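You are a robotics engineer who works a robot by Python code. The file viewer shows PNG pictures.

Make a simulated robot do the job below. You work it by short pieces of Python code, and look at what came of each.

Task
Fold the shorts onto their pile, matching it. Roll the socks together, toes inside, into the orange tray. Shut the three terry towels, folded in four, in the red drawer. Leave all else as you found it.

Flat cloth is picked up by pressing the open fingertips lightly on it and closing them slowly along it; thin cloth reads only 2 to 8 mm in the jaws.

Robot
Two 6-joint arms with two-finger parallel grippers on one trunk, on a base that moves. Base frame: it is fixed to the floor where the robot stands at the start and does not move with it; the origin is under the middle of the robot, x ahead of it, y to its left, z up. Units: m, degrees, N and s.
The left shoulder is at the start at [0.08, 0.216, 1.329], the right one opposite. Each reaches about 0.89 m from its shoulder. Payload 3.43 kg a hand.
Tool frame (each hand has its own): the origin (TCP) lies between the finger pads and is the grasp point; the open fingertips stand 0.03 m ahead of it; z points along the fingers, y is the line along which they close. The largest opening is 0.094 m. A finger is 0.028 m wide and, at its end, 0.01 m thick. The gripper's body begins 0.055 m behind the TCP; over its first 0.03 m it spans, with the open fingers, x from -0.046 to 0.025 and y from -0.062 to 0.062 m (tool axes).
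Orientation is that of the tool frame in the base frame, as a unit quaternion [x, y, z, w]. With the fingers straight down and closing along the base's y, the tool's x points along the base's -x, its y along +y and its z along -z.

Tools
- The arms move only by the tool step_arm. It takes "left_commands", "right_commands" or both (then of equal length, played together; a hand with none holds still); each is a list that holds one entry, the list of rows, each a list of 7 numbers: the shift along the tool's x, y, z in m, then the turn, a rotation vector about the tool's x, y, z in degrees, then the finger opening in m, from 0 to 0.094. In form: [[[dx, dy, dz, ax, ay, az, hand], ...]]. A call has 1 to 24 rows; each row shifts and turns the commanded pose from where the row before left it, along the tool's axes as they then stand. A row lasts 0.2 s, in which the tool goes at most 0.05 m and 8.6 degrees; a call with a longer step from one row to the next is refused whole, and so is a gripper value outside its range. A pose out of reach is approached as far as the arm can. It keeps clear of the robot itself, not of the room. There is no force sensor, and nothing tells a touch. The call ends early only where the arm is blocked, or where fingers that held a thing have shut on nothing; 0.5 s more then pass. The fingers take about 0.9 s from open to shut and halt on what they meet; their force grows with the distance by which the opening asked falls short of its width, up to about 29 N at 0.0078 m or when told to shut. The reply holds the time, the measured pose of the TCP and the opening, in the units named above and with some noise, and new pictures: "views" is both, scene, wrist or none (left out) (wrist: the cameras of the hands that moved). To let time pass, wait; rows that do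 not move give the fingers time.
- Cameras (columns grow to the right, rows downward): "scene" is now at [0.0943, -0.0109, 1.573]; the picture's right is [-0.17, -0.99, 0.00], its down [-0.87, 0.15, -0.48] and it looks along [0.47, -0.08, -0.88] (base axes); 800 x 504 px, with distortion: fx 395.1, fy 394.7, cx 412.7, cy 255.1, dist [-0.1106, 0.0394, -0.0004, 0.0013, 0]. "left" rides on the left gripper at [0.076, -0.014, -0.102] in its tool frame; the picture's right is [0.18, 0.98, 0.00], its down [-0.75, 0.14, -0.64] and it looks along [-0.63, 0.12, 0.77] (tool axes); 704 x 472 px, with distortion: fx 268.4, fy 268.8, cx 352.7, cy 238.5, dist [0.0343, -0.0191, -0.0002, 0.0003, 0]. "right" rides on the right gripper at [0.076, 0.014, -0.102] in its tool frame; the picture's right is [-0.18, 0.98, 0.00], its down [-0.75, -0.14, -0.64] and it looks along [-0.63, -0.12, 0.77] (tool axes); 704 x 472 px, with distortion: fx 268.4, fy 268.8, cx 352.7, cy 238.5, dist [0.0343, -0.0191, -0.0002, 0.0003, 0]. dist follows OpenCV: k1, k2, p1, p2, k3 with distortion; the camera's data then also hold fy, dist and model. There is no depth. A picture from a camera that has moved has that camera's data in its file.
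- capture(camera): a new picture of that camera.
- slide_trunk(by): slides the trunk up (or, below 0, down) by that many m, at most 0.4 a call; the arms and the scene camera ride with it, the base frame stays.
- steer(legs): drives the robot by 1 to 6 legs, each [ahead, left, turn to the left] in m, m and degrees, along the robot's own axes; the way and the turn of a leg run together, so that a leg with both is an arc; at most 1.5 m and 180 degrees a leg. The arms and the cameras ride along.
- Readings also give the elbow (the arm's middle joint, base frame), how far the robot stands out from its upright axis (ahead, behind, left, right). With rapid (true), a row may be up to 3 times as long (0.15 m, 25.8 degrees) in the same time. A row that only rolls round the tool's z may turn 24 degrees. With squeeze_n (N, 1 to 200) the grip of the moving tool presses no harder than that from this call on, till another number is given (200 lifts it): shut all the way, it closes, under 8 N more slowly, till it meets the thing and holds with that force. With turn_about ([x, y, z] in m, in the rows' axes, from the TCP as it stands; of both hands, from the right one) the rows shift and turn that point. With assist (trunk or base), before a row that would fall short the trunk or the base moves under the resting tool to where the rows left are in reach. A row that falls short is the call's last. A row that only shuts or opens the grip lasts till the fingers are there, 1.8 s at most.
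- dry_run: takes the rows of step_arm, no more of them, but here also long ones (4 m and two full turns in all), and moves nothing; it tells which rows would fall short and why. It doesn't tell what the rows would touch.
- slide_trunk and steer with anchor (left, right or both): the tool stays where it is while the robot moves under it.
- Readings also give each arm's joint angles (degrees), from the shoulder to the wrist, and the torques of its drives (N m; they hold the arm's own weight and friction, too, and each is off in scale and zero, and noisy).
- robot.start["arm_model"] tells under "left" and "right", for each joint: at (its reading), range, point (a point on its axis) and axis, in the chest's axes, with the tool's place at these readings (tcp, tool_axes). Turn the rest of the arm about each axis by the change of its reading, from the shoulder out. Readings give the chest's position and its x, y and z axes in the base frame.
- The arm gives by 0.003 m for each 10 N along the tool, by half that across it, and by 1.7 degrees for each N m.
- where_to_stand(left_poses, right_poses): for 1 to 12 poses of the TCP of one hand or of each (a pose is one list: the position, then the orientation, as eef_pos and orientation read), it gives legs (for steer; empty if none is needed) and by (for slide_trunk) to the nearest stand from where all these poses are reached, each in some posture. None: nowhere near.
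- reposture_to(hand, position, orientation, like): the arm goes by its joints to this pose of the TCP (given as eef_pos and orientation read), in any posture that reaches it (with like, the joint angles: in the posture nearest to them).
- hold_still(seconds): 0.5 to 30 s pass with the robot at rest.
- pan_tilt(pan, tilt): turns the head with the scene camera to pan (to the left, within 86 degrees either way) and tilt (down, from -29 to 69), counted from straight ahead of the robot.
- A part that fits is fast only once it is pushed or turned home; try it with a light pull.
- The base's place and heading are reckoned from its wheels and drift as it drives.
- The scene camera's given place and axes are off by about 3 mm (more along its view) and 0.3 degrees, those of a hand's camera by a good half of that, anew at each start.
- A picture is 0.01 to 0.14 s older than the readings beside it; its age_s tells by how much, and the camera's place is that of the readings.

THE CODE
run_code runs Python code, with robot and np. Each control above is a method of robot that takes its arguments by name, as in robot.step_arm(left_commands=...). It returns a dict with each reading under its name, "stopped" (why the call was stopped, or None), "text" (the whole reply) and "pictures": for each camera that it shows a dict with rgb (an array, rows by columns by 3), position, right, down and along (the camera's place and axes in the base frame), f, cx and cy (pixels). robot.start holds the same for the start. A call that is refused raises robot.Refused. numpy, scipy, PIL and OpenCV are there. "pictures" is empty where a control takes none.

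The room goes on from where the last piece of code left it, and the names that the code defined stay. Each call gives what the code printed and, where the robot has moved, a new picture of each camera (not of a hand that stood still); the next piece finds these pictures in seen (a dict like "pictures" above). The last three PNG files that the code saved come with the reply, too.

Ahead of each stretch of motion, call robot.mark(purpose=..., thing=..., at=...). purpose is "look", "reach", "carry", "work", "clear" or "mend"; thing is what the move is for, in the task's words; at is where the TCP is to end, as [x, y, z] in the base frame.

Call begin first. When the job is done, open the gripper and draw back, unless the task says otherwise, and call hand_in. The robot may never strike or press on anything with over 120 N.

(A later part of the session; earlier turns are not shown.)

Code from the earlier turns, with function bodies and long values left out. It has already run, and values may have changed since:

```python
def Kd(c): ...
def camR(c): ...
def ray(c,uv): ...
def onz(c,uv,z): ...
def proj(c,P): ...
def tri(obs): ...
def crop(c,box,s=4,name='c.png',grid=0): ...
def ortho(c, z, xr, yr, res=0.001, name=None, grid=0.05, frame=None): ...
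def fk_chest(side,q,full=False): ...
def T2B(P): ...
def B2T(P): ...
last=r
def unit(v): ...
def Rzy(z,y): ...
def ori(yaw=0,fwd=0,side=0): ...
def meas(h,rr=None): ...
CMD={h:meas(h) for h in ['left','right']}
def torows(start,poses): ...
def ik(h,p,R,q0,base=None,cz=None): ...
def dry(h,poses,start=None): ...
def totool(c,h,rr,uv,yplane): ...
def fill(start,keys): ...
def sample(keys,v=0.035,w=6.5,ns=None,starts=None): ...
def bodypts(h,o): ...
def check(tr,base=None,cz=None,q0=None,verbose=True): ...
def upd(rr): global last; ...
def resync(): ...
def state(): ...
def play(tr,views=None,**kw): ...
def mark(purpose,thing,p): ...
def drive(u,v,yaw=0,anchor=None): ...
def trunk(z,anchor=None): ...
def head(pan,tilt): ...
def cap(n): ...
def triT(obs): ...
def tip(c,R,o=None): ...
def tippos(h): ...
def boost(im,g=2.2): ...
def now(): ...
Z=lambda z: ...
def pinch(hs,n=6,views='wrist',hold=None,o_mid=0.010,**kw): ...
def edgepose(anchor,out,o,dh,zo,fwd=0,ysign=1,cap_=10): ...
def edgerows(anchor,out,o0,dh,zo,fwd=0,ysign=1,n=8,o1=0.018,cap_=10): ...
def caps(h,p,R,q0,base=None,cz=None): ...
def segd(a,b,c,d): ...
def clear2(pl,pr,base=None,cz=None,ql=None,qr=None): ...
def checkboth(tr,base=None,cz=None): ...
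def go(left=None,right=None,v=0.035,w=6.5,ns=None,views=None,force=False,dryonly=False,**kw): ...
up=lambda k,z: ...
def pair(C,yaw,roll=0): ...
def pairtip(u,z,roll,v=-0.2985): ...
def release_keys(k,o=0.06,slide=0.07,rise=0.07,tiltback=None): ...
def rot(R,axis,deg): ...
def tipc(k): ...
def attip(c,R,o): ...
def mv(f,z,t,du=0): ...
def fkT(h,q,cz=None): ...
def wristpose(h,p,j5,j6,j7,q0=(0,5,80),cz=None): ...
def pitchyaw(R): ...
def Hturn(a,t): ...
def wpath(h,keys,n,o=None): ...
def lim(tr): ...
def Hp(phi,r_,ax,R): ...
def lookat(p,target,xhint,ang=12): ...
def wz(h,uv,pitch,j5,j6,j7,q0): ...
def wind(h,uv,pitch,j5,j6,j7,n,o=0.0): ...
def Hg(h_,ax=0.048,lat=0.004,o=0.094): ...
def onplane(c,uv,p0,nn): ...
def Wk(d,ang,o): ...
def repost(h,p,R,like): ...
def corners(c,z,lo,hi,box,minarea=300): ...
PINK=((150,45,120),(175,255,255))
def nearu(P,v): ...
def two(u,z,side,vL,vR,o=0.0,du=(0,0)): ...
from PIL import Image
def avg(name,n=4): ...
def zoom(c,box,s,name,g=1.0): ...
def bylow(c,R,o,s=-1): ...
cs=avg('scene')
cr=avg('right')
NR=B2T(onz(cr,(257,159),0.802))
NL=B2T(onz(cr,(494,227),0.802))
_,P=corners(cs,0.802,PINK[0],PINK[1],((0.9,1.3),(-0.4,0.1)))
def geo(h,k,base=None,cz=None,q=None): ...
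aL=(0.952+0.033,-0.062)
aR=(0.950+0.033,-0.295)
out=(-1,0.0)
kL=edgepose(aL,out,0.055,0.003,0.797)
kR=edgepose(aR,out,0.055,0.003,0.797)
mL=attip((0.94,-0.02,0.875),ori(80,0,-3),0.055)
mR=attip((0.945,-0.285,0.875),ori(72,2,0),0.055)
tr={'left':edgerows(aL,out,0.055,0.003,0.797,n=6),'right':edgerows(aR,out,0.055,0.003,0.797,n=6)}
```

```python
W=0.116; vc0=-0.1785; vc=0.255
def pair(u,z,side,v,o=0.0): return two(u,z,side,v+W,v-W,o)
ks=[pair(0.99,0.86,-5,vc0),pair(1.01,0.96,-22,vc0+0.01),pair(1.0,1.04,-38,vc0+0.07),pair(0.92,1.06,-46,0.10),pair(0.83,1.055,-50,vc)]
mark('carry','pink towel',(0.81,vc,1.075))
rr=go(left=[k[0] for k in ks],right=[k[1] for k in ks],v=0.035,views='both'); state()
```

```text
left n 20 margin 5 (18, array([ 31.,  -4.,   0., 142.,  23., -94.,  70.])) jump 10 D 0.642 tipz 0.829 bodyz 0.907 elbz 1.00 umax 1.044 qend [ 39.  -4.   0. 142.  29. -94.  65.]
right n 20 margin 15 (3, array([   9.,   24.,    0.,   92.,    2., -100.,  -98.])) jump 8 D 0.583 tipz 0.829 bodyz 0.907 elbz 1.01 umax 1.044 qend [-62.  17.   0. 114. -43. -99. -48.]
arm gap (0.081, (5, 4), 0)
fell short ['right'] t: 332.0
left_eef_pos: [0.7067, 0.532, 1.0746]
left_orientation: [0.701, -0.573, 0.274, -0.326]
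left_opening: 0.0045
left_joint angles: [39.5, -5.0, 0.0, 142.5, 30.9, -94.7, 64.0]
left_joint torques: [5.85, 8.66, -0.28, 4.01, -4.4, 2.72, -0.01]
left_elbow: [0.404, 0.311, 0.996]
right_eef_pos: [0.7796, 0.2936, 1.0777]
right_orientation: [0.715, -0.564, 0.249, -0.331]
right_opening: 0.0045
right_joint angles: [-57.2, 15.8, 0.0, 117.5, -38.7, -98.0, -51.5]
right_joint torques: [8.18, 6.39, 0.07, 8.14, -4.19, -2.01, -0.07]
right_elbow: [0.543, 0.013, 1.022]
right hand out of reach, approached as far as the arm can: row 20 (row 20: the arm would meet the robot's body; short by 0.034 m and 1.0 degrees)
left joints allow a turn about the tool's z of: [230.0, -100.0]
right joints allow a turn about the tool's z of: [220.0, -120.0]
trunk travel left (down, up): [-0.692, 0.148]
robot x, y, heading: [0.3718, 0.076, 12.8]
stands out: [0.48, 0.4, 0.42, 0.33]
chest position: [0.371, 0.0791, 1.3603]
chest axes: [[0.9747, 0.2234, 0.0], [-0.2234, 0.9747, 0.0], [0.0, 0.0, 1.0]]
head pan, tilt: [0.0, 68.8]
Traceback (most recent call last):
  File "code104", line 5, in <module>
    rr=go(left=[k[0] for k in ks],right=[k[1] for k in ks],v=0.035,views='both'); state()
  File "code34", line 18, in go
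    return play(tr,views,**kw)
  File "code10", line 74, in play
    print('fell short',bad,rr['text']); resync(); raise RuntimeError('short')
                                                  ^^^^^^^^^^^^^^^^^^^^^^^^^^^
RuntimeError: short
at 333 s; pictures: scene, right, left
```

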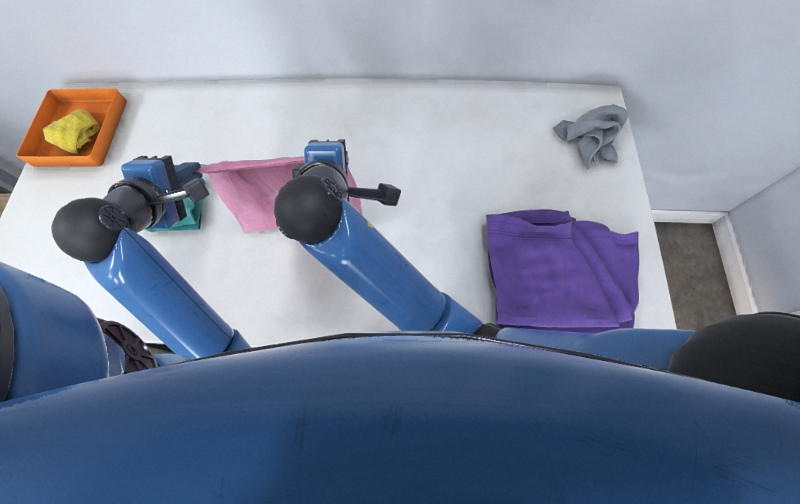

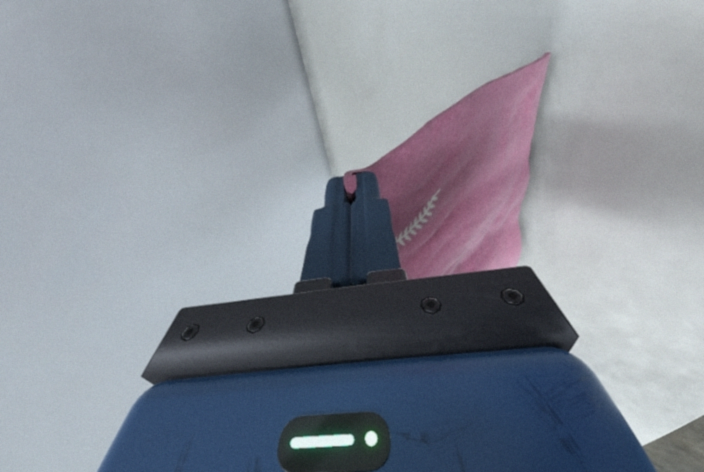

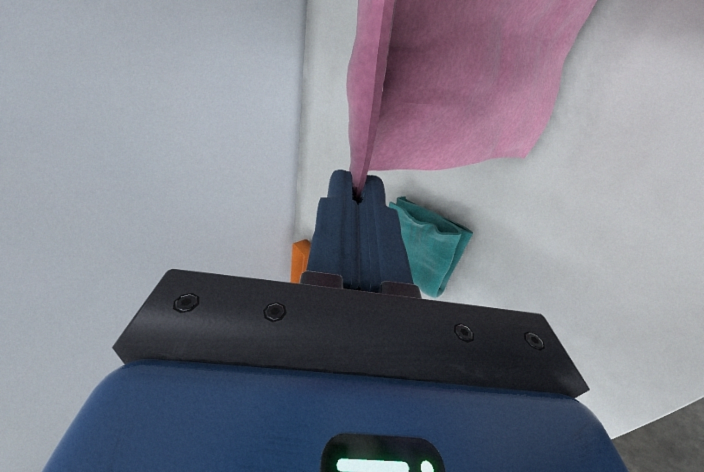

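```python
state(); print(tippos('left'),tippos('right'), CMD['left'][2], CMD['right'][2])
tR=tippos('right'); vc=tR[1]+W-0.002
for h in CMD: CMD[h]=(CMD[h][0],CMD[h][1],0.0)
k=pair(tR[0]+0.006,1.052,-48,vc-0.003)
mark('mend','pink towel',(k[0][0]+k[1][0])/2)
rr=go(left=[k[0]],right=[k[1]],ns=[2],views='both'); state()
```

```text
left [0.8064 0.3636 1.0746] err [0. 0. 0.] ang 0.0 open 0.0045 q [39.5, -5.0, 0.0, 142.5, 30.9, -94.7, 64.0] tq [5.85, 8.66, -0.28, 4.01, -4.4, 2.72, -0.01]
right [0.8251 0.115  1.0777] err [0. 0. 0.] ang 0.0 open 0.0045 q [-57.2, 15.8, 0.0, 117.5, -38.7, -98.0, -51.5] tq [8.18, 6.39, 0.07, 8.14, -4.19, -2.01, -0.07]
t 332.0 chest [ 0.3793 -0.0044  1.3603] yaw 0.10
[0.8295 0.3646 1.0555] [0.8477 0.1129 1.0579] 0.0 0.0
left n 2 margin 5 (0, array([ 35.,  -4.,   0., 142.,  26., -94.,  67.])) jump 5 D 0.297 tipz 1.045 bodyz 1.062 elbz 9.00 umax 0.860 qend [ 30.  -3.   0. 142.  22. -94.  70.]
right n 2 margin 17 (1, array([-56.,  16.,   0., 117., -39., -98., -52.])) jump 1 D 0.422 tipz 1.045 bodyz 1.063 elbz 1.02 umax 0.860 qend [-56.  16.   0. 117. -39. -98. -52.]
arm gap (0.081, (5, 4), 1)
left [0.8324 0.3444 1.0716] err [ 0.9  4.5 -0.5] ang 1.0 open 0.0045 q [30.2, -3.1, 0.0, 141.4, 21.3, -94.0, 70.6] tq [2.47, 6.89, -0.01, 4.61, -1.81, 1.66, -0.03]
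right [0.8328 0.1031 1.0718] err [ 1.4 -4.8 -0.3] ang 0.9 open 0.0045 q [-55.9, 15.6, 0.0, 116.8, -39.4, -98.6, -52.0] tq [2.88, 9.42, -0.15, 7.14, -1.93, -0.36, -0.15]
t 334.0 chest [ 0.3801 -0.0045  1.3603] yaw 0.10
at 335 s; pictures: scene, right, left
```

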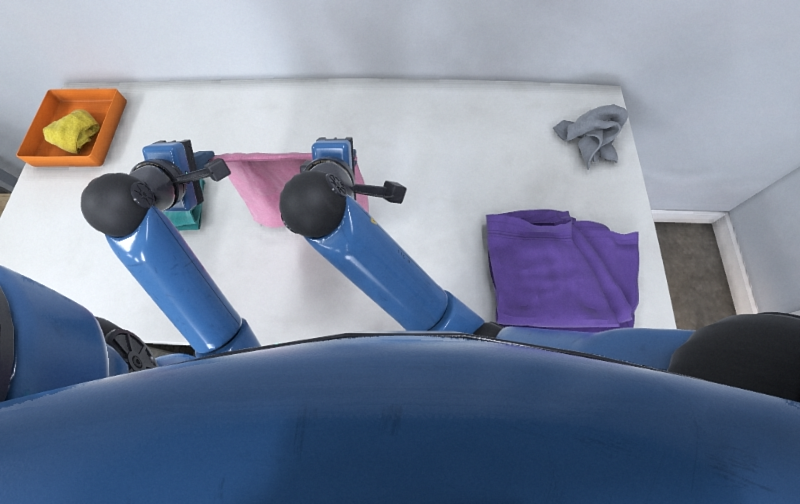

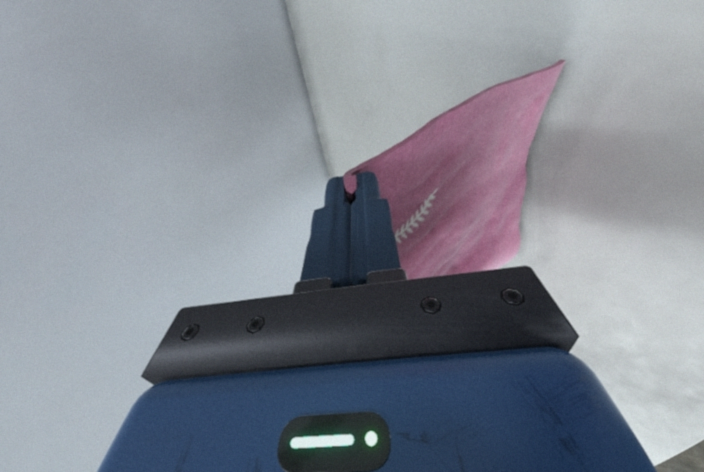

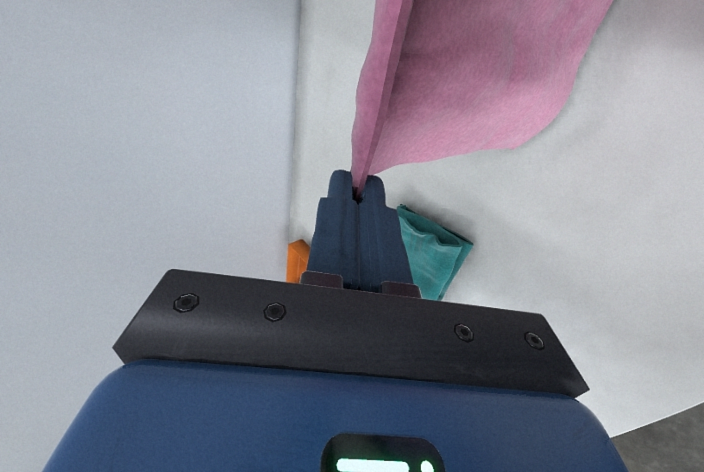

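```python
kl=(CMD['left'][0]+np.array([0,-0.009,0]),CMD['left'][1],0.0); kr=(CMD['right'][0]+np.array([0,0.007,0]),CMD['right'][1],0.0)
rr=go(left=[kl],right=[kr],ns=[1],views='both'); state(); print(tippos('left'),tippos('right'))
cs=avg('scene'); cl=avg('left'); cr=avg('right')
zoom(cs,(200,130,400,260),5,'a.png')
```

```text
left n 1 margin 5 (0, array([ 28.,  -4.,   0., 142.,  21., -94.,  72.])) jump 2 D 0.293 tipz 1.045 bodyz 1.063 elbz 9.00 umax 0.860 qend [ 28.  -4.   0. 142.  21. -94.  72.]
right n 1 margin 17 (0, array([-57.,  17.,   0., 115., -39., -98., -51.])) jump 1 D 0.427 tipz 1.045 bodyz 1.063 elbz 1.02 umax 0.860 qend [-57.  17.   0. 115. -39. -98. -51.]
arm gap (0.065, (5, 4), 0)
left [0.8328 0.3376 1.0713] err [ 1.4  6.6 -0.8] ang 1.7 open 0.0045 q [28.2, -3.7, 0.0, 142.0, 19.2, -93.3, 71.8] tq [-1.61, 6.24, -0.34, 4.75, -0.12, 0.84, 0.01]
right [0.8331 0.1071 1.0715] err [ 1.7 -7.9 -0.6] ang 1.4 open 0.0045 q [-56.2, 16.3, 0.0, 115.7, -40.0, -98.9, -51.6] tq [0.08, 11.96, 0.12, 7.35, -0.31, 0.77, -0.17]
t 338.5 chest [ 0.3796 -0.0042  1.3603] yaw 0.10
[0.8551 0.336  1.0511] [0.8555 0.1091 1.0515]
at 340 s; pictures: scene, right, left, a.png
```

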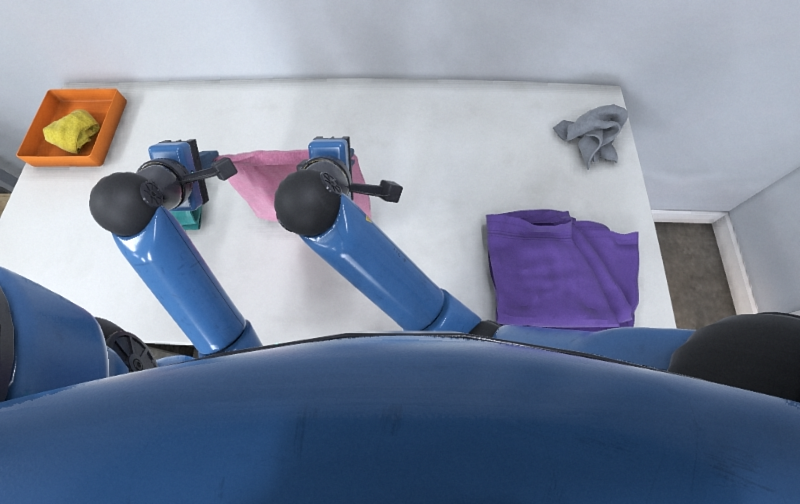

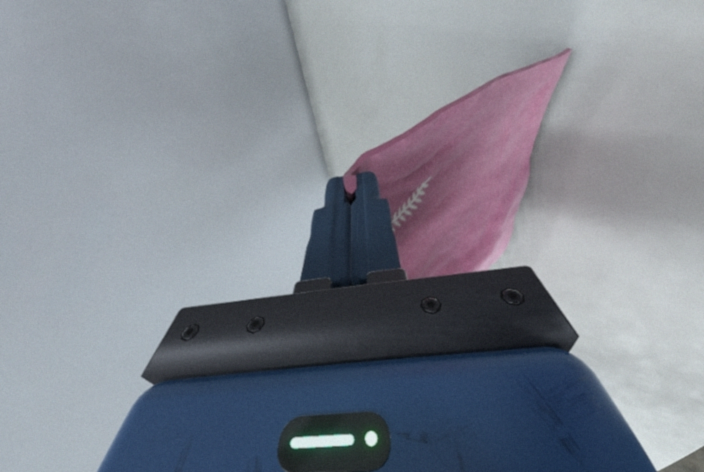

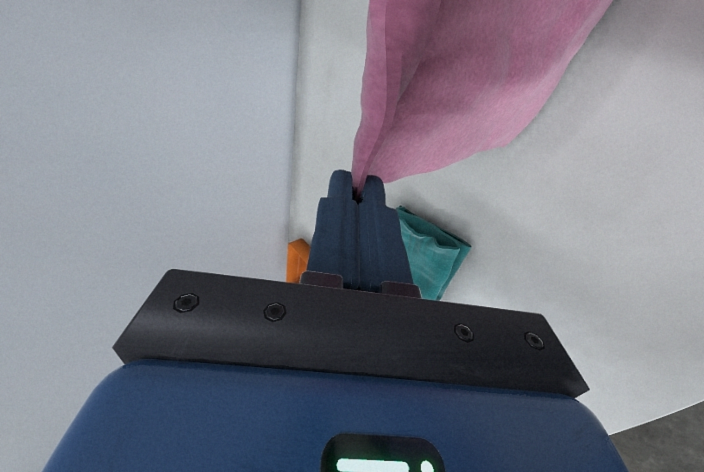

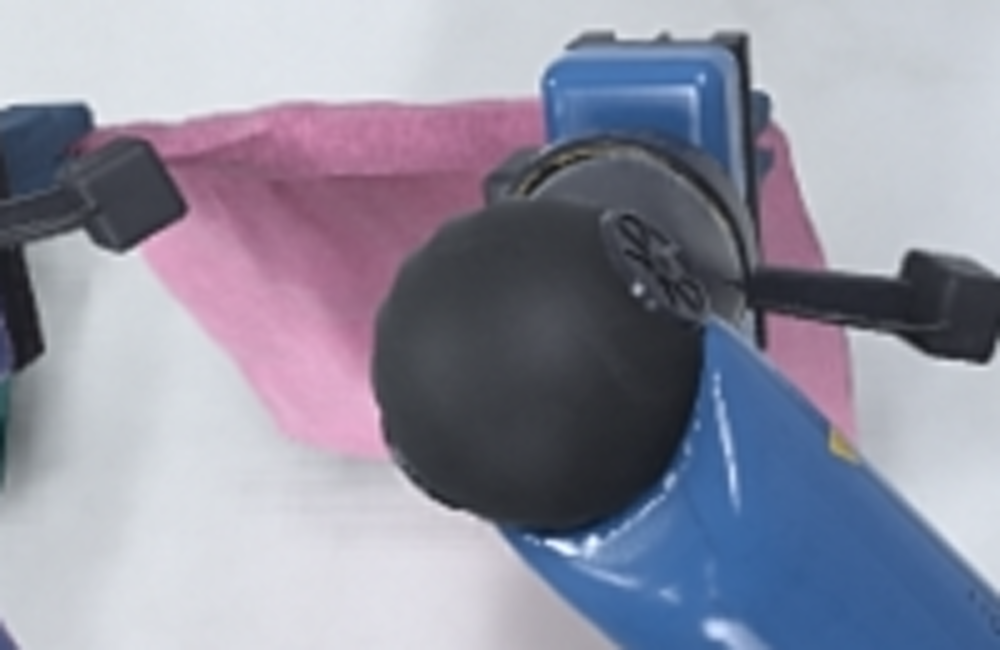

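```python
resync()
for h in CMD: CMD[h]=(CMD[h][0]+Z(0.0008),CMD[h][1],0.0)
print(triT([(cs,(257,217)),(cl,(513,143))]))
W=0.1162; vc=0.2225
ks=[pair(0.868,1.035,-45,vc),pair(0.915,0.982,-33,vc),pair(0.985,0.912,-12,vc)]
tr=go(left=[k[0] for k in ks],right=[k[1] for k in ks],v=0.025,dryonly=True)
d=robot.dry_run(**{h+'_commands':[torows(CMD[h],tr[h][:24])] for h in tr}); print(d.keys()); print(d['text'])
```

```text
(array([0.8477, 0.3364, 0.8375]), [0.0011, 0.0011])
left n 8 margin 10 (0, array([ 27.,  -1.,   0., 137.,  19., -95.,  71.])) jump 10 D 0.540 tipz 0.910 bodyz 0.982 elbz 1.00 umax 1.028 qend [  15.   25.    0.   88.    3. -102.   76.]
right n 8 margin 17 (0, array([-53.,  17.,   0., 113., -34., -98., -52.])) jump 11 D 0.617 tipz 0.910 bodyz 0.982 elbz 1.02 umax 1.028 qend [-34.  40.   0.  64.  -7. -93. -57.]
arm gap (0.081, (5, 4), 0)
dict_keys(['stopped', 'text', 'every row is in reach', 'pictures'])
every row is in reach
at 340 s; pictures: scene
```

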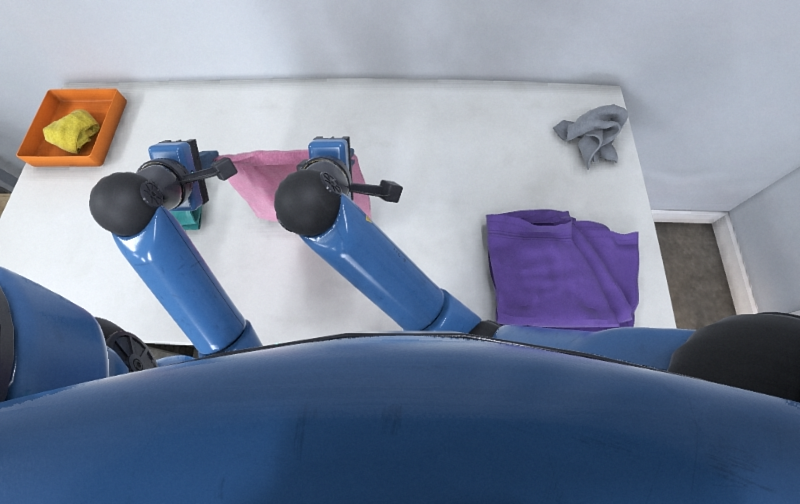

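```python
def go(left=None,right=None,v=0.035,w=6.5,ns=None,views=None,force=False,dryonly=False,**kw):
    keys={h:k for h,k in(('left',left),('right',right)) if k is not None}
    tr=sample(keys,v,w,ns)
    ok=check(tr); c=checkboth(tr); print('arm gap',c)
    N=len(next(iter(tr.values()))); idx=sorted(set(np.round(np.linspace(0,N-1,min(N,24))).astype(int)))
    d=robot.dry_run(**{h+'_commands':[torows(CMD[h],[tr[h][i] for i in idx])] for h in tr})
    if 'every row is in reach' not in d['text']: print('DRY:',d['text']); ok=False
    if dryonly: return tr
    if (not ok or c[0]=='unreach' or c[0]<0.008) and not force: raise RuntimeError('plan not ok')
    return play(tr,views,**kw)
ks=[pair(0.865,1.03,-44,vc),pair(0.905,1.003,-37,vc),pair(0.958,0.962,-26,vc),pair(1.015,0.912,-14,vc)]
mark('work','pink towel',(1.008,vc,0.94))
rr=go(left=[k[0] for k in ks],right=[k[1] for k in ks],v=0.025,views='both'); state()
cs=avg('scene'); cl=avg('left'); cr=avg('right')
ortho(cs,0.803,(0.78,1.12),(0.0,0.45),0.0006,'o.png',0.05,frame=T2B)
```

```text
left n 9 margin 10 (0, array([ 27.,  -2.,   0., 137.,  19., -95.,  71.])) jump 9 D 0.561 tipz 0.910 bodyz 0.979 elbz 1.00 umax 1.055 qend [ 14.  29.   0.  83.   3. -98.  77.]
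right n 9 margin 17 (0, array([-53.,  17.,   0., 113., -34., -98., -52.])) jump 12 D 0.635 tipz 0.910 bodyz 0.979 elbz 1.02 umax 1.055 qend [-33.  43.   0.  56.  -8. -88. -57.]
arm gap (0.081, (5, 4), 0)
left [1.0076 0.3382 0.9413] err [-0.1 -0.5  0.2] ang 0.2 open 0.0045 q [14.0, 28.7, 0.0, 82.4, 3.4, -97.6, 76.5] tq [-0.87, 15.48, 0.0, 5.93, -0.26, 0.27, -0.04]
right [1.0086 0.1056 0.9415] err [ 0.9 -0.7  0.4] ang 0.3 open 0.0045 q [-33.0, 43.4, 0.0, 56.4, -7.8, -87.8, -57.5] tq [-0.17, 19.61, -0.12, 8.21, -0.01, 0.09, -0.17]
t 342.4 chest [ 0.3788 -0.0044  1.3603] yaw 0.10
at 343 s; pictures: scene, right, left, o.png
```

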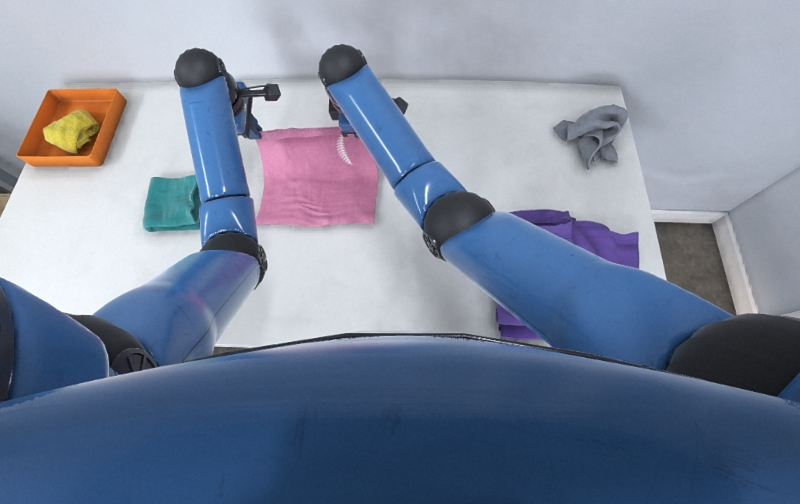

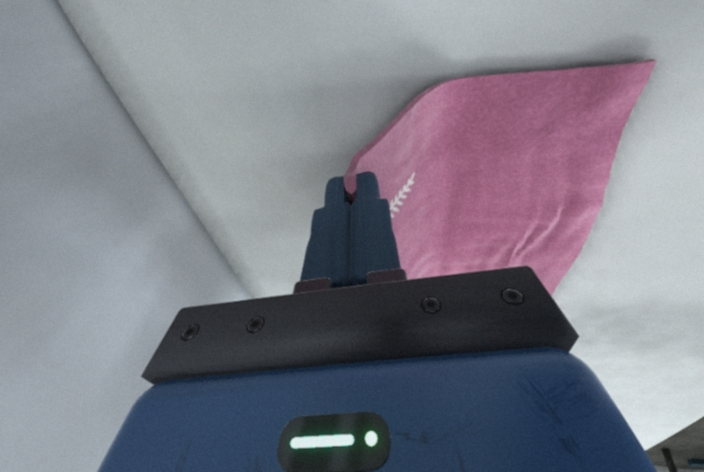

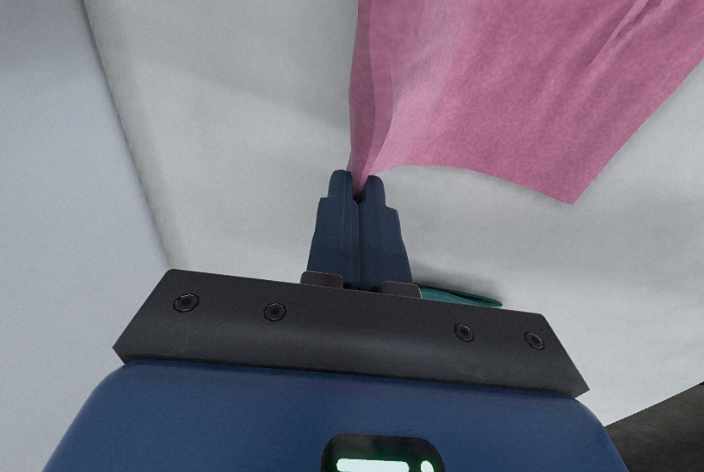

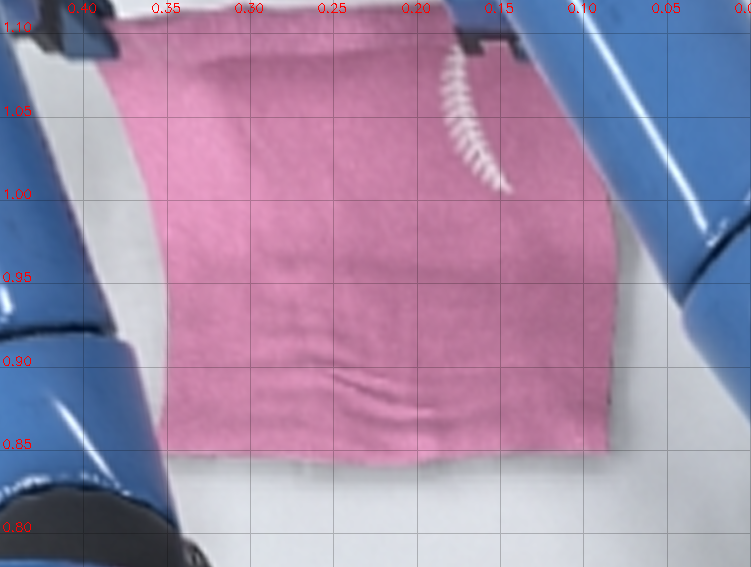

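```python
print(B2T(onz(cr,(655,60),0.802)),B2T(onz(cl,(572,204),0.802)))
vc=0.221; W=0.1158
ks=[pair(0.975,0.903,-12,vc),pair(0.93,0.884,-10,vc),pair(0.897,0.852,-10,vc),pair(0.879,0.822,-10,vc),pair(0.877,0.812,-10,vc)]
mark('work','pink towel',(0.872,vc,0.842))
rr=go(left=[k[0] for k in ks],right=[k[1] for k in ks],v=[0.025,0.025,0.025,0.02,0.012],views='both'); state()
cs=avg('scene')
ortho(cs,0.803,(0.78,1.12),(0.0,0.45),0.0006,'o.png',0.05,frame=T2B)
```

```text
[0.8463 0.084  0.802 ] [0.8433 0.3527 0.802 ]
left n 8 margin 12 (2, array([  16.,   19.,    0.,   95.,    3., -103.,   75.])) jump 5 D 0.545 tipz 0.810 bodyz 0.885 elbz 1.01 umax 1.032 qend [ 18.   7.   0.  96.   3. -94.  72.]
right n 8 margin 19 (3, array([-37.,  30.,   0.,  74.,  -6., -96., -53.])) jump 6 D 0.621 tipz 0.810 bodyz 0.885 elbz 1.04 umax 1.032 qend [-41.  23.   0.  73.  -6. -89. -50.]
arm gap (0.08, (5, 4), 1)
left [0.8706 0.3358 0.8416] err [-1.2 -1.   0.1] ang 0.2 open 0.0045 q [18.1, 6.7, 0.0, 96.9, 3.2, -94.1, 72.1] tq [-1.86, 9.37, -0.23, 5.54, -0.34, 0.16, 0.0]
right [0.8729 0.1051 0.842 ] err [ 1.1 -0.1  0.5] ang 0.3 open 0.0045 q [-40.6, 23.3, 0.0, 73.6, -6.7, -89.2, -49.5] tq [-0.44, 14.29, 0.29, 7.74, 0.24, -0.08, -0.16]
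t 345.4 chest [ 0.3793 -0.0043  1.3604] yaw 0.10
at 345 s; pictures: scene, right, left, o.png
```

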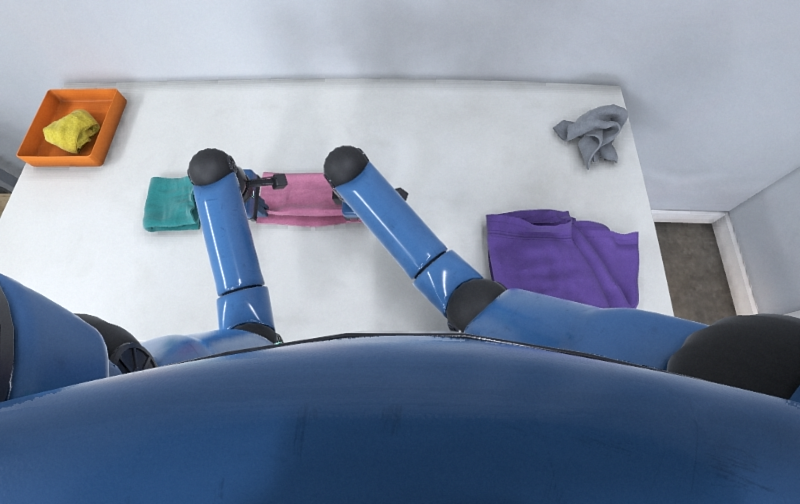

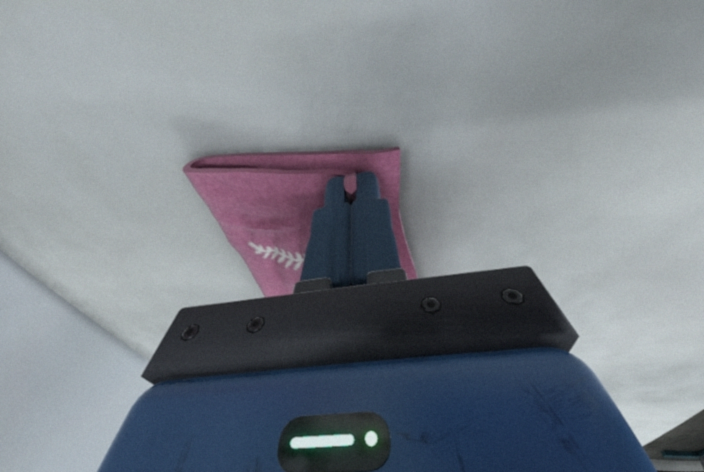

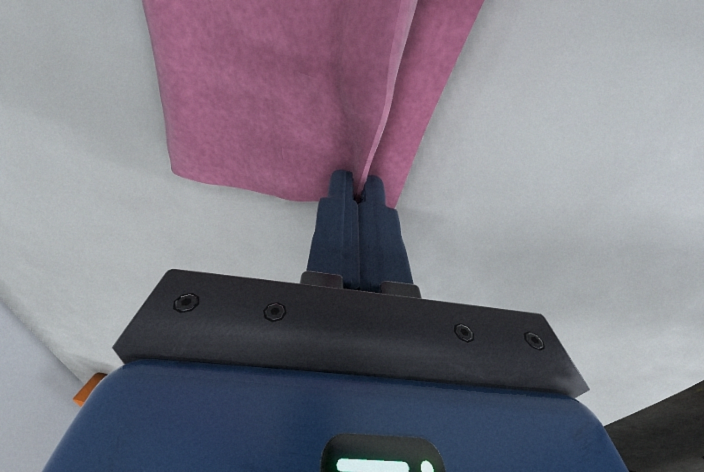

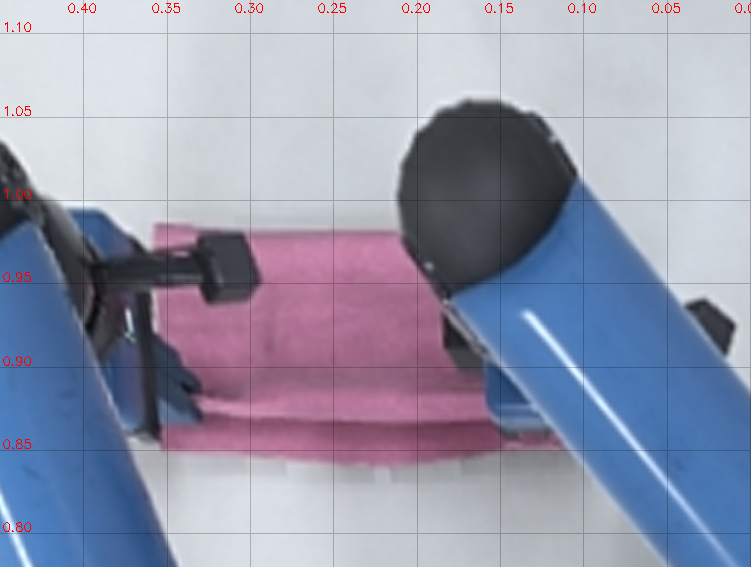

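```python
mark('clear','pink towel',(0.91,0.36,0.90))
def opn(k,o,s,dz=0.0):
    p,R,o0=k; y=R[:,1].copy(); y[2]=0; y=unit(y); return (p+s*y*(o-max(o0,0.005))/2+Z(dz),R,o)
kl=[opn(CMD['left'],0.02,1,0.001),opn(CMD['left'],0.055,1,0.006),opn(CMD['left'],0.055,1,0.035)]
kr=[opn(CMD['right'],0.02,1,0.001),opn(CMD['right'],0.055,1,0.006),opn(CMD['right'],0.055,1,0.035)]
kl+=[attip((0.885,0.35,0.868),ori(45,3,-3),0.06),attip((0.914,0.353,0.865),ori(0,3,0),0.06)]
kr+=[attip((0.90,-0.12,0.92),ori(45,12,-8),0.055),attip((0.98,-0.41,0.92),ori(0,28,0),0.05)]
rr=go(left=kl,right=kr,ns=[2,3,2,None,None],v=0.04,w=7.5,views='both'); state()
cs=avg('scene'); cl=avg('left'); cr=avg('right')
ortho(cs,0.803,(0.78,1.12),(0.0,0.45),0.0006,'o.png',0.05,frame=T2B)
ortho(cl,0.805,(0.80,1.02),(0.1,0.45),0.0005,'o2.png',0.05,frame=T2B)
```

```text
left n 22 margin 7 (13, array([  18.,   14.,    0.,   98.,    1., -108.,   27.])) jump 7 D 0.534 tipz 0.809 bodyz 0.885 elbz 1.00 umax 0.962 qend [  17.   19.    0.   90.    1. -106.  -17.]
right n 22 margin 7 (12, array([ -19.,   11.,    0.,  110.,   -2., -108.,  -33.])) jump 6 D 0.588 tipz 0.809 bodyz 0.885 elbz 1.01 umax 0.992 qend [ 25.  18.   0.  97.  11. -89. -22.]
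arm gap (0.08, (5, 4), 0)
left [0.9119 0.3523 0.8947] err [-0.6 -0.7 -0.3] ang 0.3 open 0.061 q [17.3, 19.0, 0.0, 90.3, 0.8, -106.5, -17.1] tq [-1.35, 12.73, -0.13, 5.77, -0.3, 0.05, 0.02]
right [ 0.9654 -0.4109  0.9469] err [-0.5 -0.9  0.4] ang 0.1 open 0.0493 q [25.3, 18.1, 0.0, 96.8, 11.5, -89.1, -22.6] tq [-0.66, 13.22, 0.08, 8.48, 0.35, 0.66, -0.07]
t 350.5 chest [ 0.3792 -0.004   1.3603] yaw 0.10
at 351 s; pictures: scene, right, left, o.png, o2.png
```

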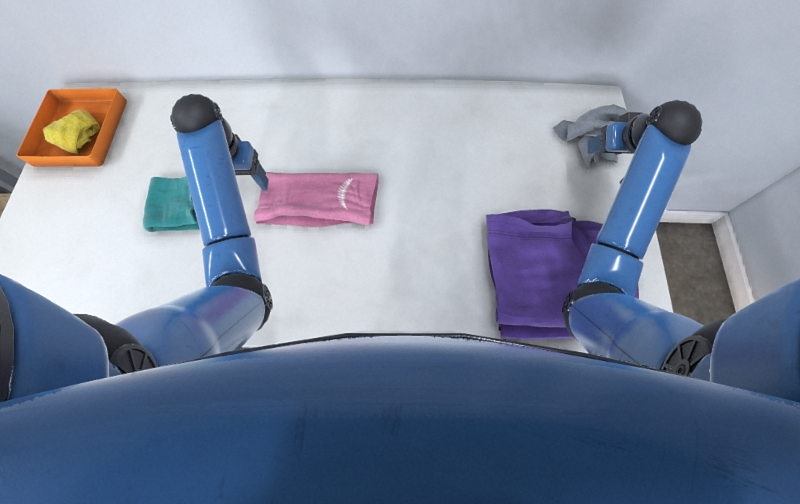

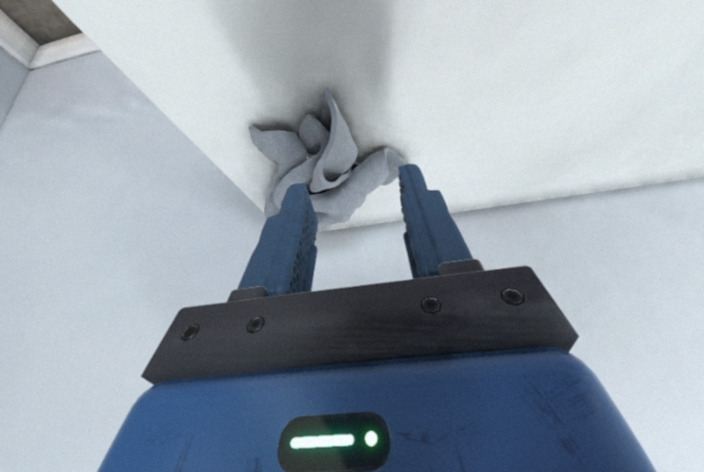

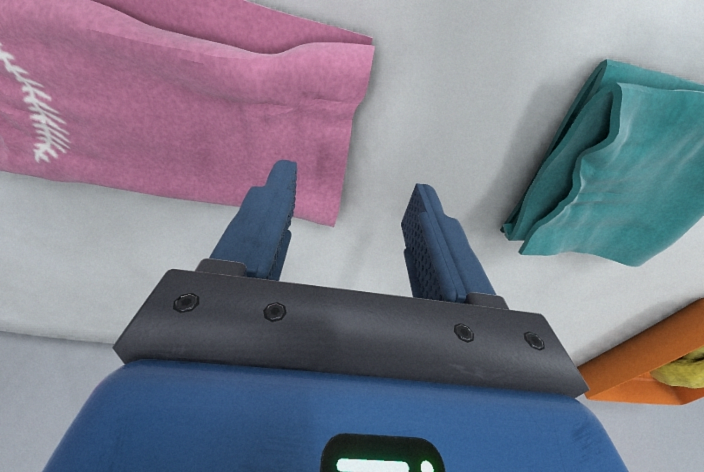

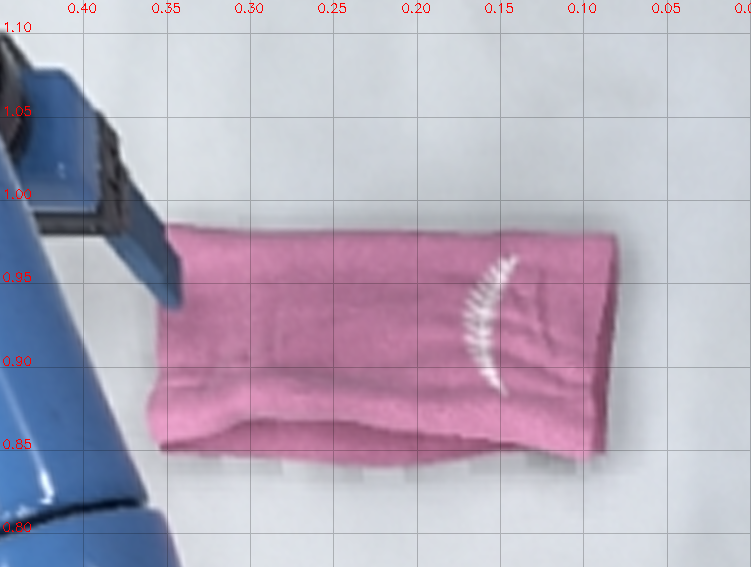

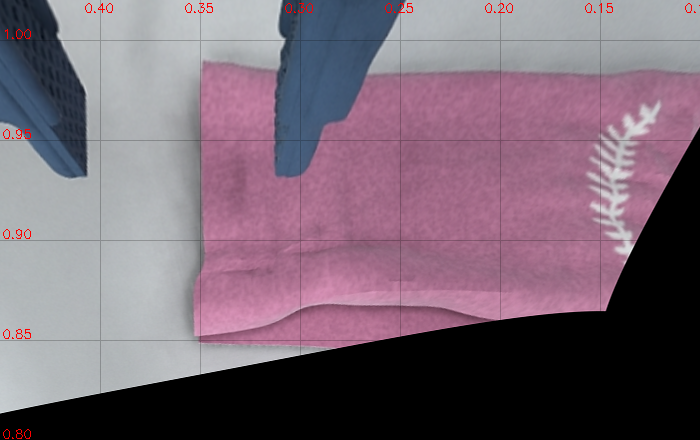

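```python
anc=(0.915,0.351-0.032); out=(0,1)
k=edgepose(anc,out,0.06,0.0055,0.797,ysign=1)
mark('reach','pink towel',k[0])
rr=go(left=[up(k,0.02),k],v=[0.03,0.012])
rows=edgerows(anc,out,0.06,0.0055,0.797,ysign=1,n=7,o1=0.018)
assert check({'left':rows})
rr=play({'left':rows},'wrist'); state()
for f in (10,15,20,25):
  for s in (0,10):
    print(f,s,geo('left',attip((0.93,0.42,1.05),ori(0,f,s),0)))
```

```text
left n 4 margin 12 (0, array([  18.,   20.,    0.,   84.,    3., -103.,  -18.])) jump 6 D 0.584 tipz 0.796 bodyz 0.879 elbz 1.03 umax 0.965 qend [ 19.  21.   0.  76.   5. -98. -19.]
arm gap (0.316, (0, 0), 0)
left n 9 margin 16 (4, array([ 19.,  21.,   0.,  74.,  10., -99., -18.])) jump 1 D 0.588 tipz 0.795 bodyz 0.872 elbz 1.04 umax 0.965 qend [ 19.  21.   0.  75.  10. -99. -18.]
left [0.9148 0.3327 0.833 ] err [-0.2 -0.4  4.7] ang 0.5 open 0.0107 q [19.0, 20.8, 0.0, 75.7, 10.0, -99.6, -17.9] tq [-1.38, 8.82, -0.06, 2.09, -0.58, 0.02, -0.11]
right [ 0.9646 -0.4117  0.9467] err [-1.3 -1.7  0.2] ang 0.2 open 0.0493 q [25.3, 18.0, 0.0, 96.9, 11.4, -89.1, -22.6] tq [-0.29, 13.53, 0.06, 8.36, 0.55, 0.56, -0.13]
t 353.9 chest [ 0.3781 -0.0055  1.3604] yaw 0.10
10 0 (-12, np.float64(0.487), [26.0, 34.0, 0.0, 102.0, 5.0, -127.0, -22.0])
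10 10 (-9, np.float64(0.472), [21.0, 31.0, 0.0, 106.0, -7.0, -124.0, -25.0])
15 0 (-8, np.float64(0.47), [27.0, 31.0, 0.0, 106.0, 8.0, -123.0, -22.0])
15 10 (-6, np.float64(0.455), [22.0, 29.0, 0.0, 109.0, -4.0, -121.0, -24.0])
20 0 (-5, np.float64(0.454), [28.0, 28.0, 0.0, 110.0, 11.0, -120.0, -21.0])
20 10 (-2, np.float64(0.438), [23.0, 26.0, 0.0, 113.0, -2.0, -117.0, -22.0])
25 0 (-1, np.float64(0.439), [29.0, 26.0, 0.0, 113.0, 13.0, -116.0, -21.0])
25 10 (2, np.float64(0.424), [24.0, 23.0, 0.0, 116.0, 1.0, -113.0, -22.0])
at 354 s; pictures: scene, left
```

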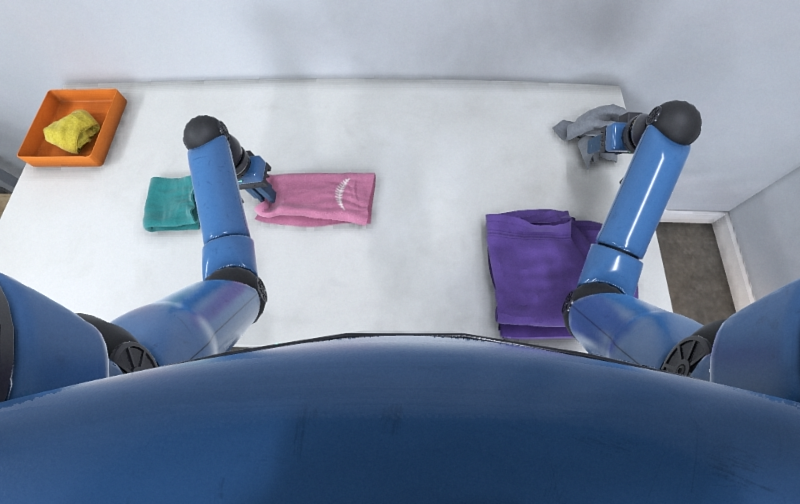

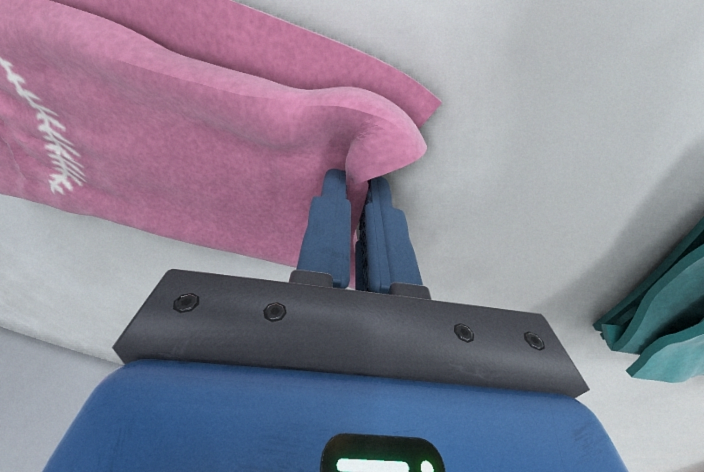

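```python
mark('work','pink towel',(0.92,0.405,1.08))
for f in (5,10,15):
    print(f,geo('left',attip((0.93,0.41,1.05),ori(0,f,5),0),cz=1.45),geo('left',attip((0.92,0.39,0.82),ori(0,0,-10),0),cz=1.45))
ks=[attip((0.916,0.315,0.86),ori(0,3,-8),0.0),attip((0.922,0.33,0.92),ori(0,8,-3),0.0),attip((0.93,0.40,0.965),ori(0,14,3),0.0)]
rr=go(left=ks,v=0.035)
rr=trunk(1.45,'right') if False else trunk(1.45)
state()
cs=avg('scene'); cl=avg('left'); Image.fromarray(cl['rgb']).save('l.png')
```

```text
5 (-1, np.float64(0.515), [21.0, 27.0, 0.0, 95.0, -3.0, -116.0, -23.0]) (32, np.float64(0.65), [25.0, 29.0, 0.0, 49.0, 9.0, -83.0, -27.0])
10 (3, np.float64(0.498), [22.0, 24.0, 0.0, 99.0, -1.0, -112.0, -22.0]) (32, np.float64(0.65), [25.0, 29.0, 0.0, 49.0, 9.0, -83.0, -27.0])
15 (6, np.float64(0.482), [23.0, 21.0, 0.0, 103.0, 1.0, -109.0, -22.0]) (32, np.float64(0.65), [25.0, 29.0, 0.0, 49.0, 9.0, -83.0, -27.0])
left n 6 margin 2 (4, array([  19.,   21.,    0.,  103.,    4., -113.,  -18.])) jump 7 D 0.559 tipz 0.830 bodyz 0.906 elbz 1.03 umax 0.961 qend [  23.   22.    0.  103.    3. -111.  -21.]
arm gap (0.316, (0, 0), 0)
left [0.9224 0.3978 1.0826] err [0. 0. 0.] ang 0.0 open 0.0103 q [22.7, 22.0, 0.0, 103.3, 2.6, -111.5, -21.4] tq [-1.33, 14.02, 0.03, 5.6, -0.21, 0.19, -0.04]
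right [ 0.9655 -0.4106  1.035 ] err [0. 0. 0.] ang 0.0 open 0.0493 q [25.2, 17.9, 0.0, 96.7, 11.4, -88.8, -22.6] tq [-0.66, 14.22, 0.47, 8.56, 0.48, 0.48, -0.05]
t 357.6 chest [ 0.3796 -0.0044  1.4505] yaw 0.10
at 358 s; pictures: scene, right, left, l.png
```

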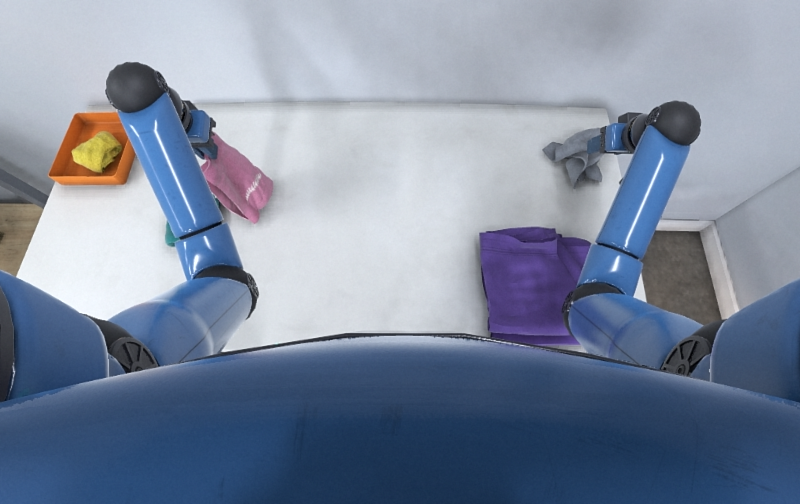

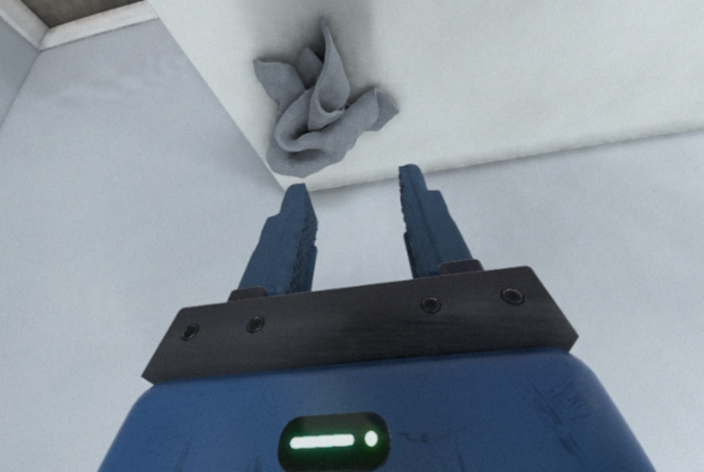

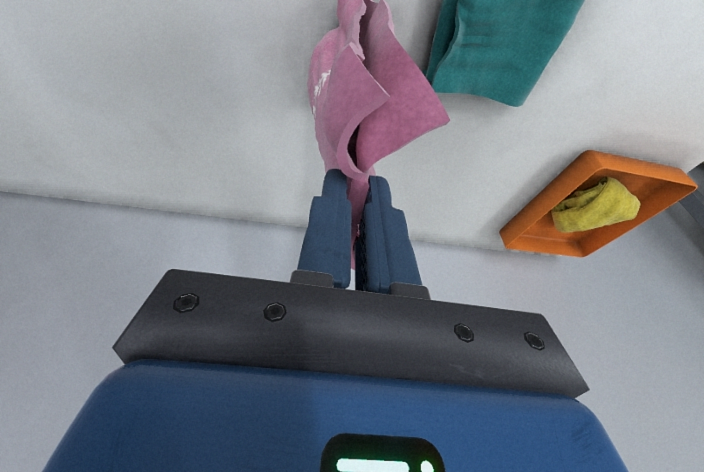

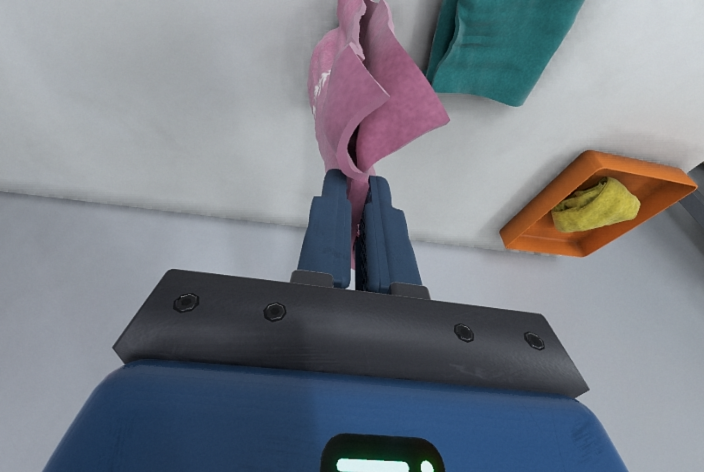

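```python
cr_hi=avg('right')
zoom(cs,(170,110,300,240),7,'a.png'); zoom(cl,(280,0,470,200),4,'b.png')
```

```text
at 358 s; pictures: a.png, b.png
```

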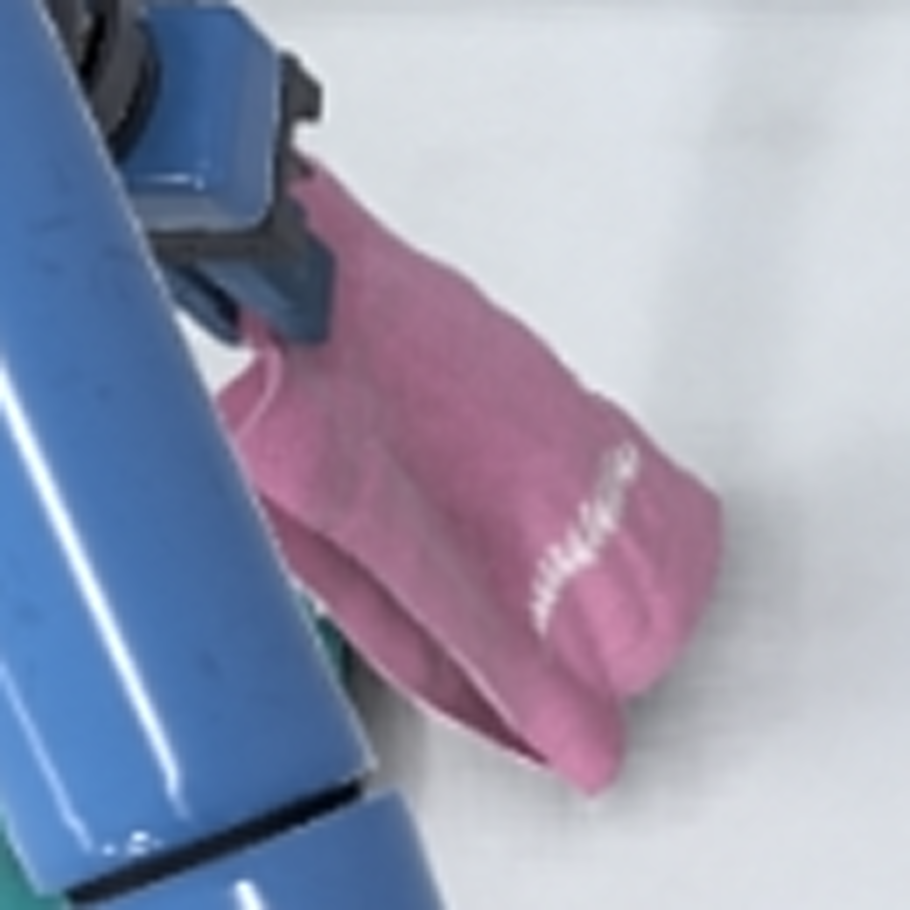

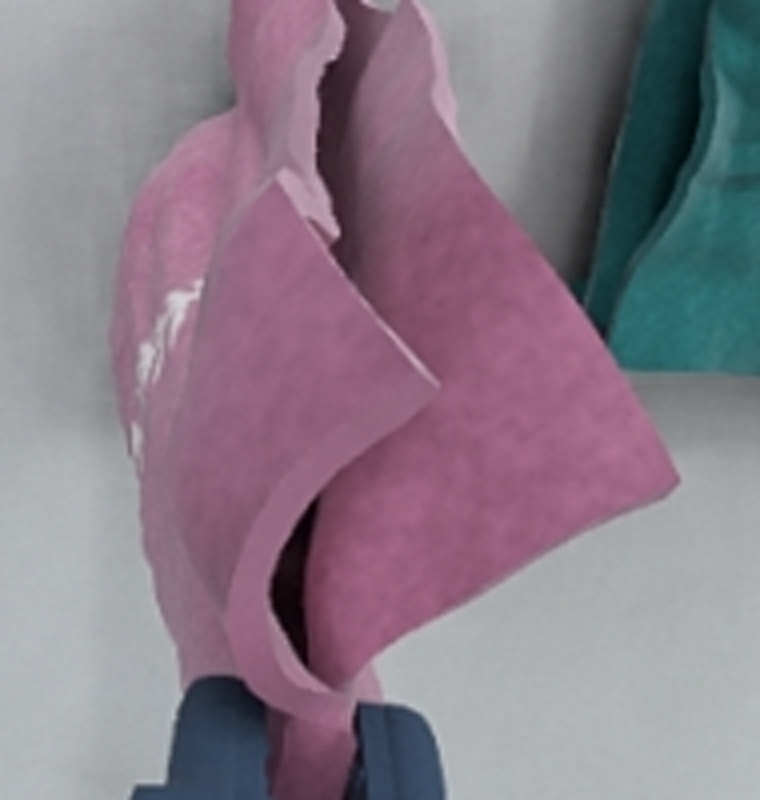

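```python
ks=[attip((0.928,0.388,1.032),ori(0,11,2),0.0),attip((0.925,0.348,1.0),ori(0,7,0),0.0),attip((0.922,0.293,0.958),ori(0,3,-3),0.0),attip((0.92,0.235,0.908),ori(0,0,-5),0.0)]
mark('work','pink towel',ks[-1][0])
rr=go(left=ks,v=0.025,views='both'); state()
cs=avg('scene'); cl=avg('left')
ortho(cs,0.803,(0.78,1.12),(0.15,0.65),0.0006,'o.png',0.05,frame=T2B)
ortho(cl,0.805,(0.80,1.02),(0.15,0.55),0.0005,'o2.png',0.05,frame=T2B)
```

```text
left n 9 margin 4 (0, array([  21.,   21.,    0.,  100.,    2., -111.,  -20.])) jump 3 D 0.557 tipz 0.907 bodyz 0.987 elbz 1.12 umax 0.970 qend [   5.   18.    0.   84.    5. -102.   -4.]
arm gap (0.316, (0, 0), 0)
left [0.9202 0.2376 0.9392] err [ 0.2 -0.   1.3] ang 0.5 open 0.0103 q [5.4, 17.5, 0.0, 84.1, 5.4, -101.8, -4.2] tq [-1.6, 13.46, -0.24, 5.65, -0.11, 0.01, 0.01]
right [ 0.9656 -0.4105  1.0356] err [0.1 0.1 0.6] ang 0.0 open 0.0493 q [25.2, 18.0, 0.0, 96.8, 11.4, -88.9, -22.6] tq [-0.65, 13.36, 0.21, 8.15, 0.5, 0.56, -0.09]
t 360.6 chest [ 0.3795 -0.0042  1.4505] yaw 0.10
at 361 s; pictures: scene, left, o.png, o2.png
```

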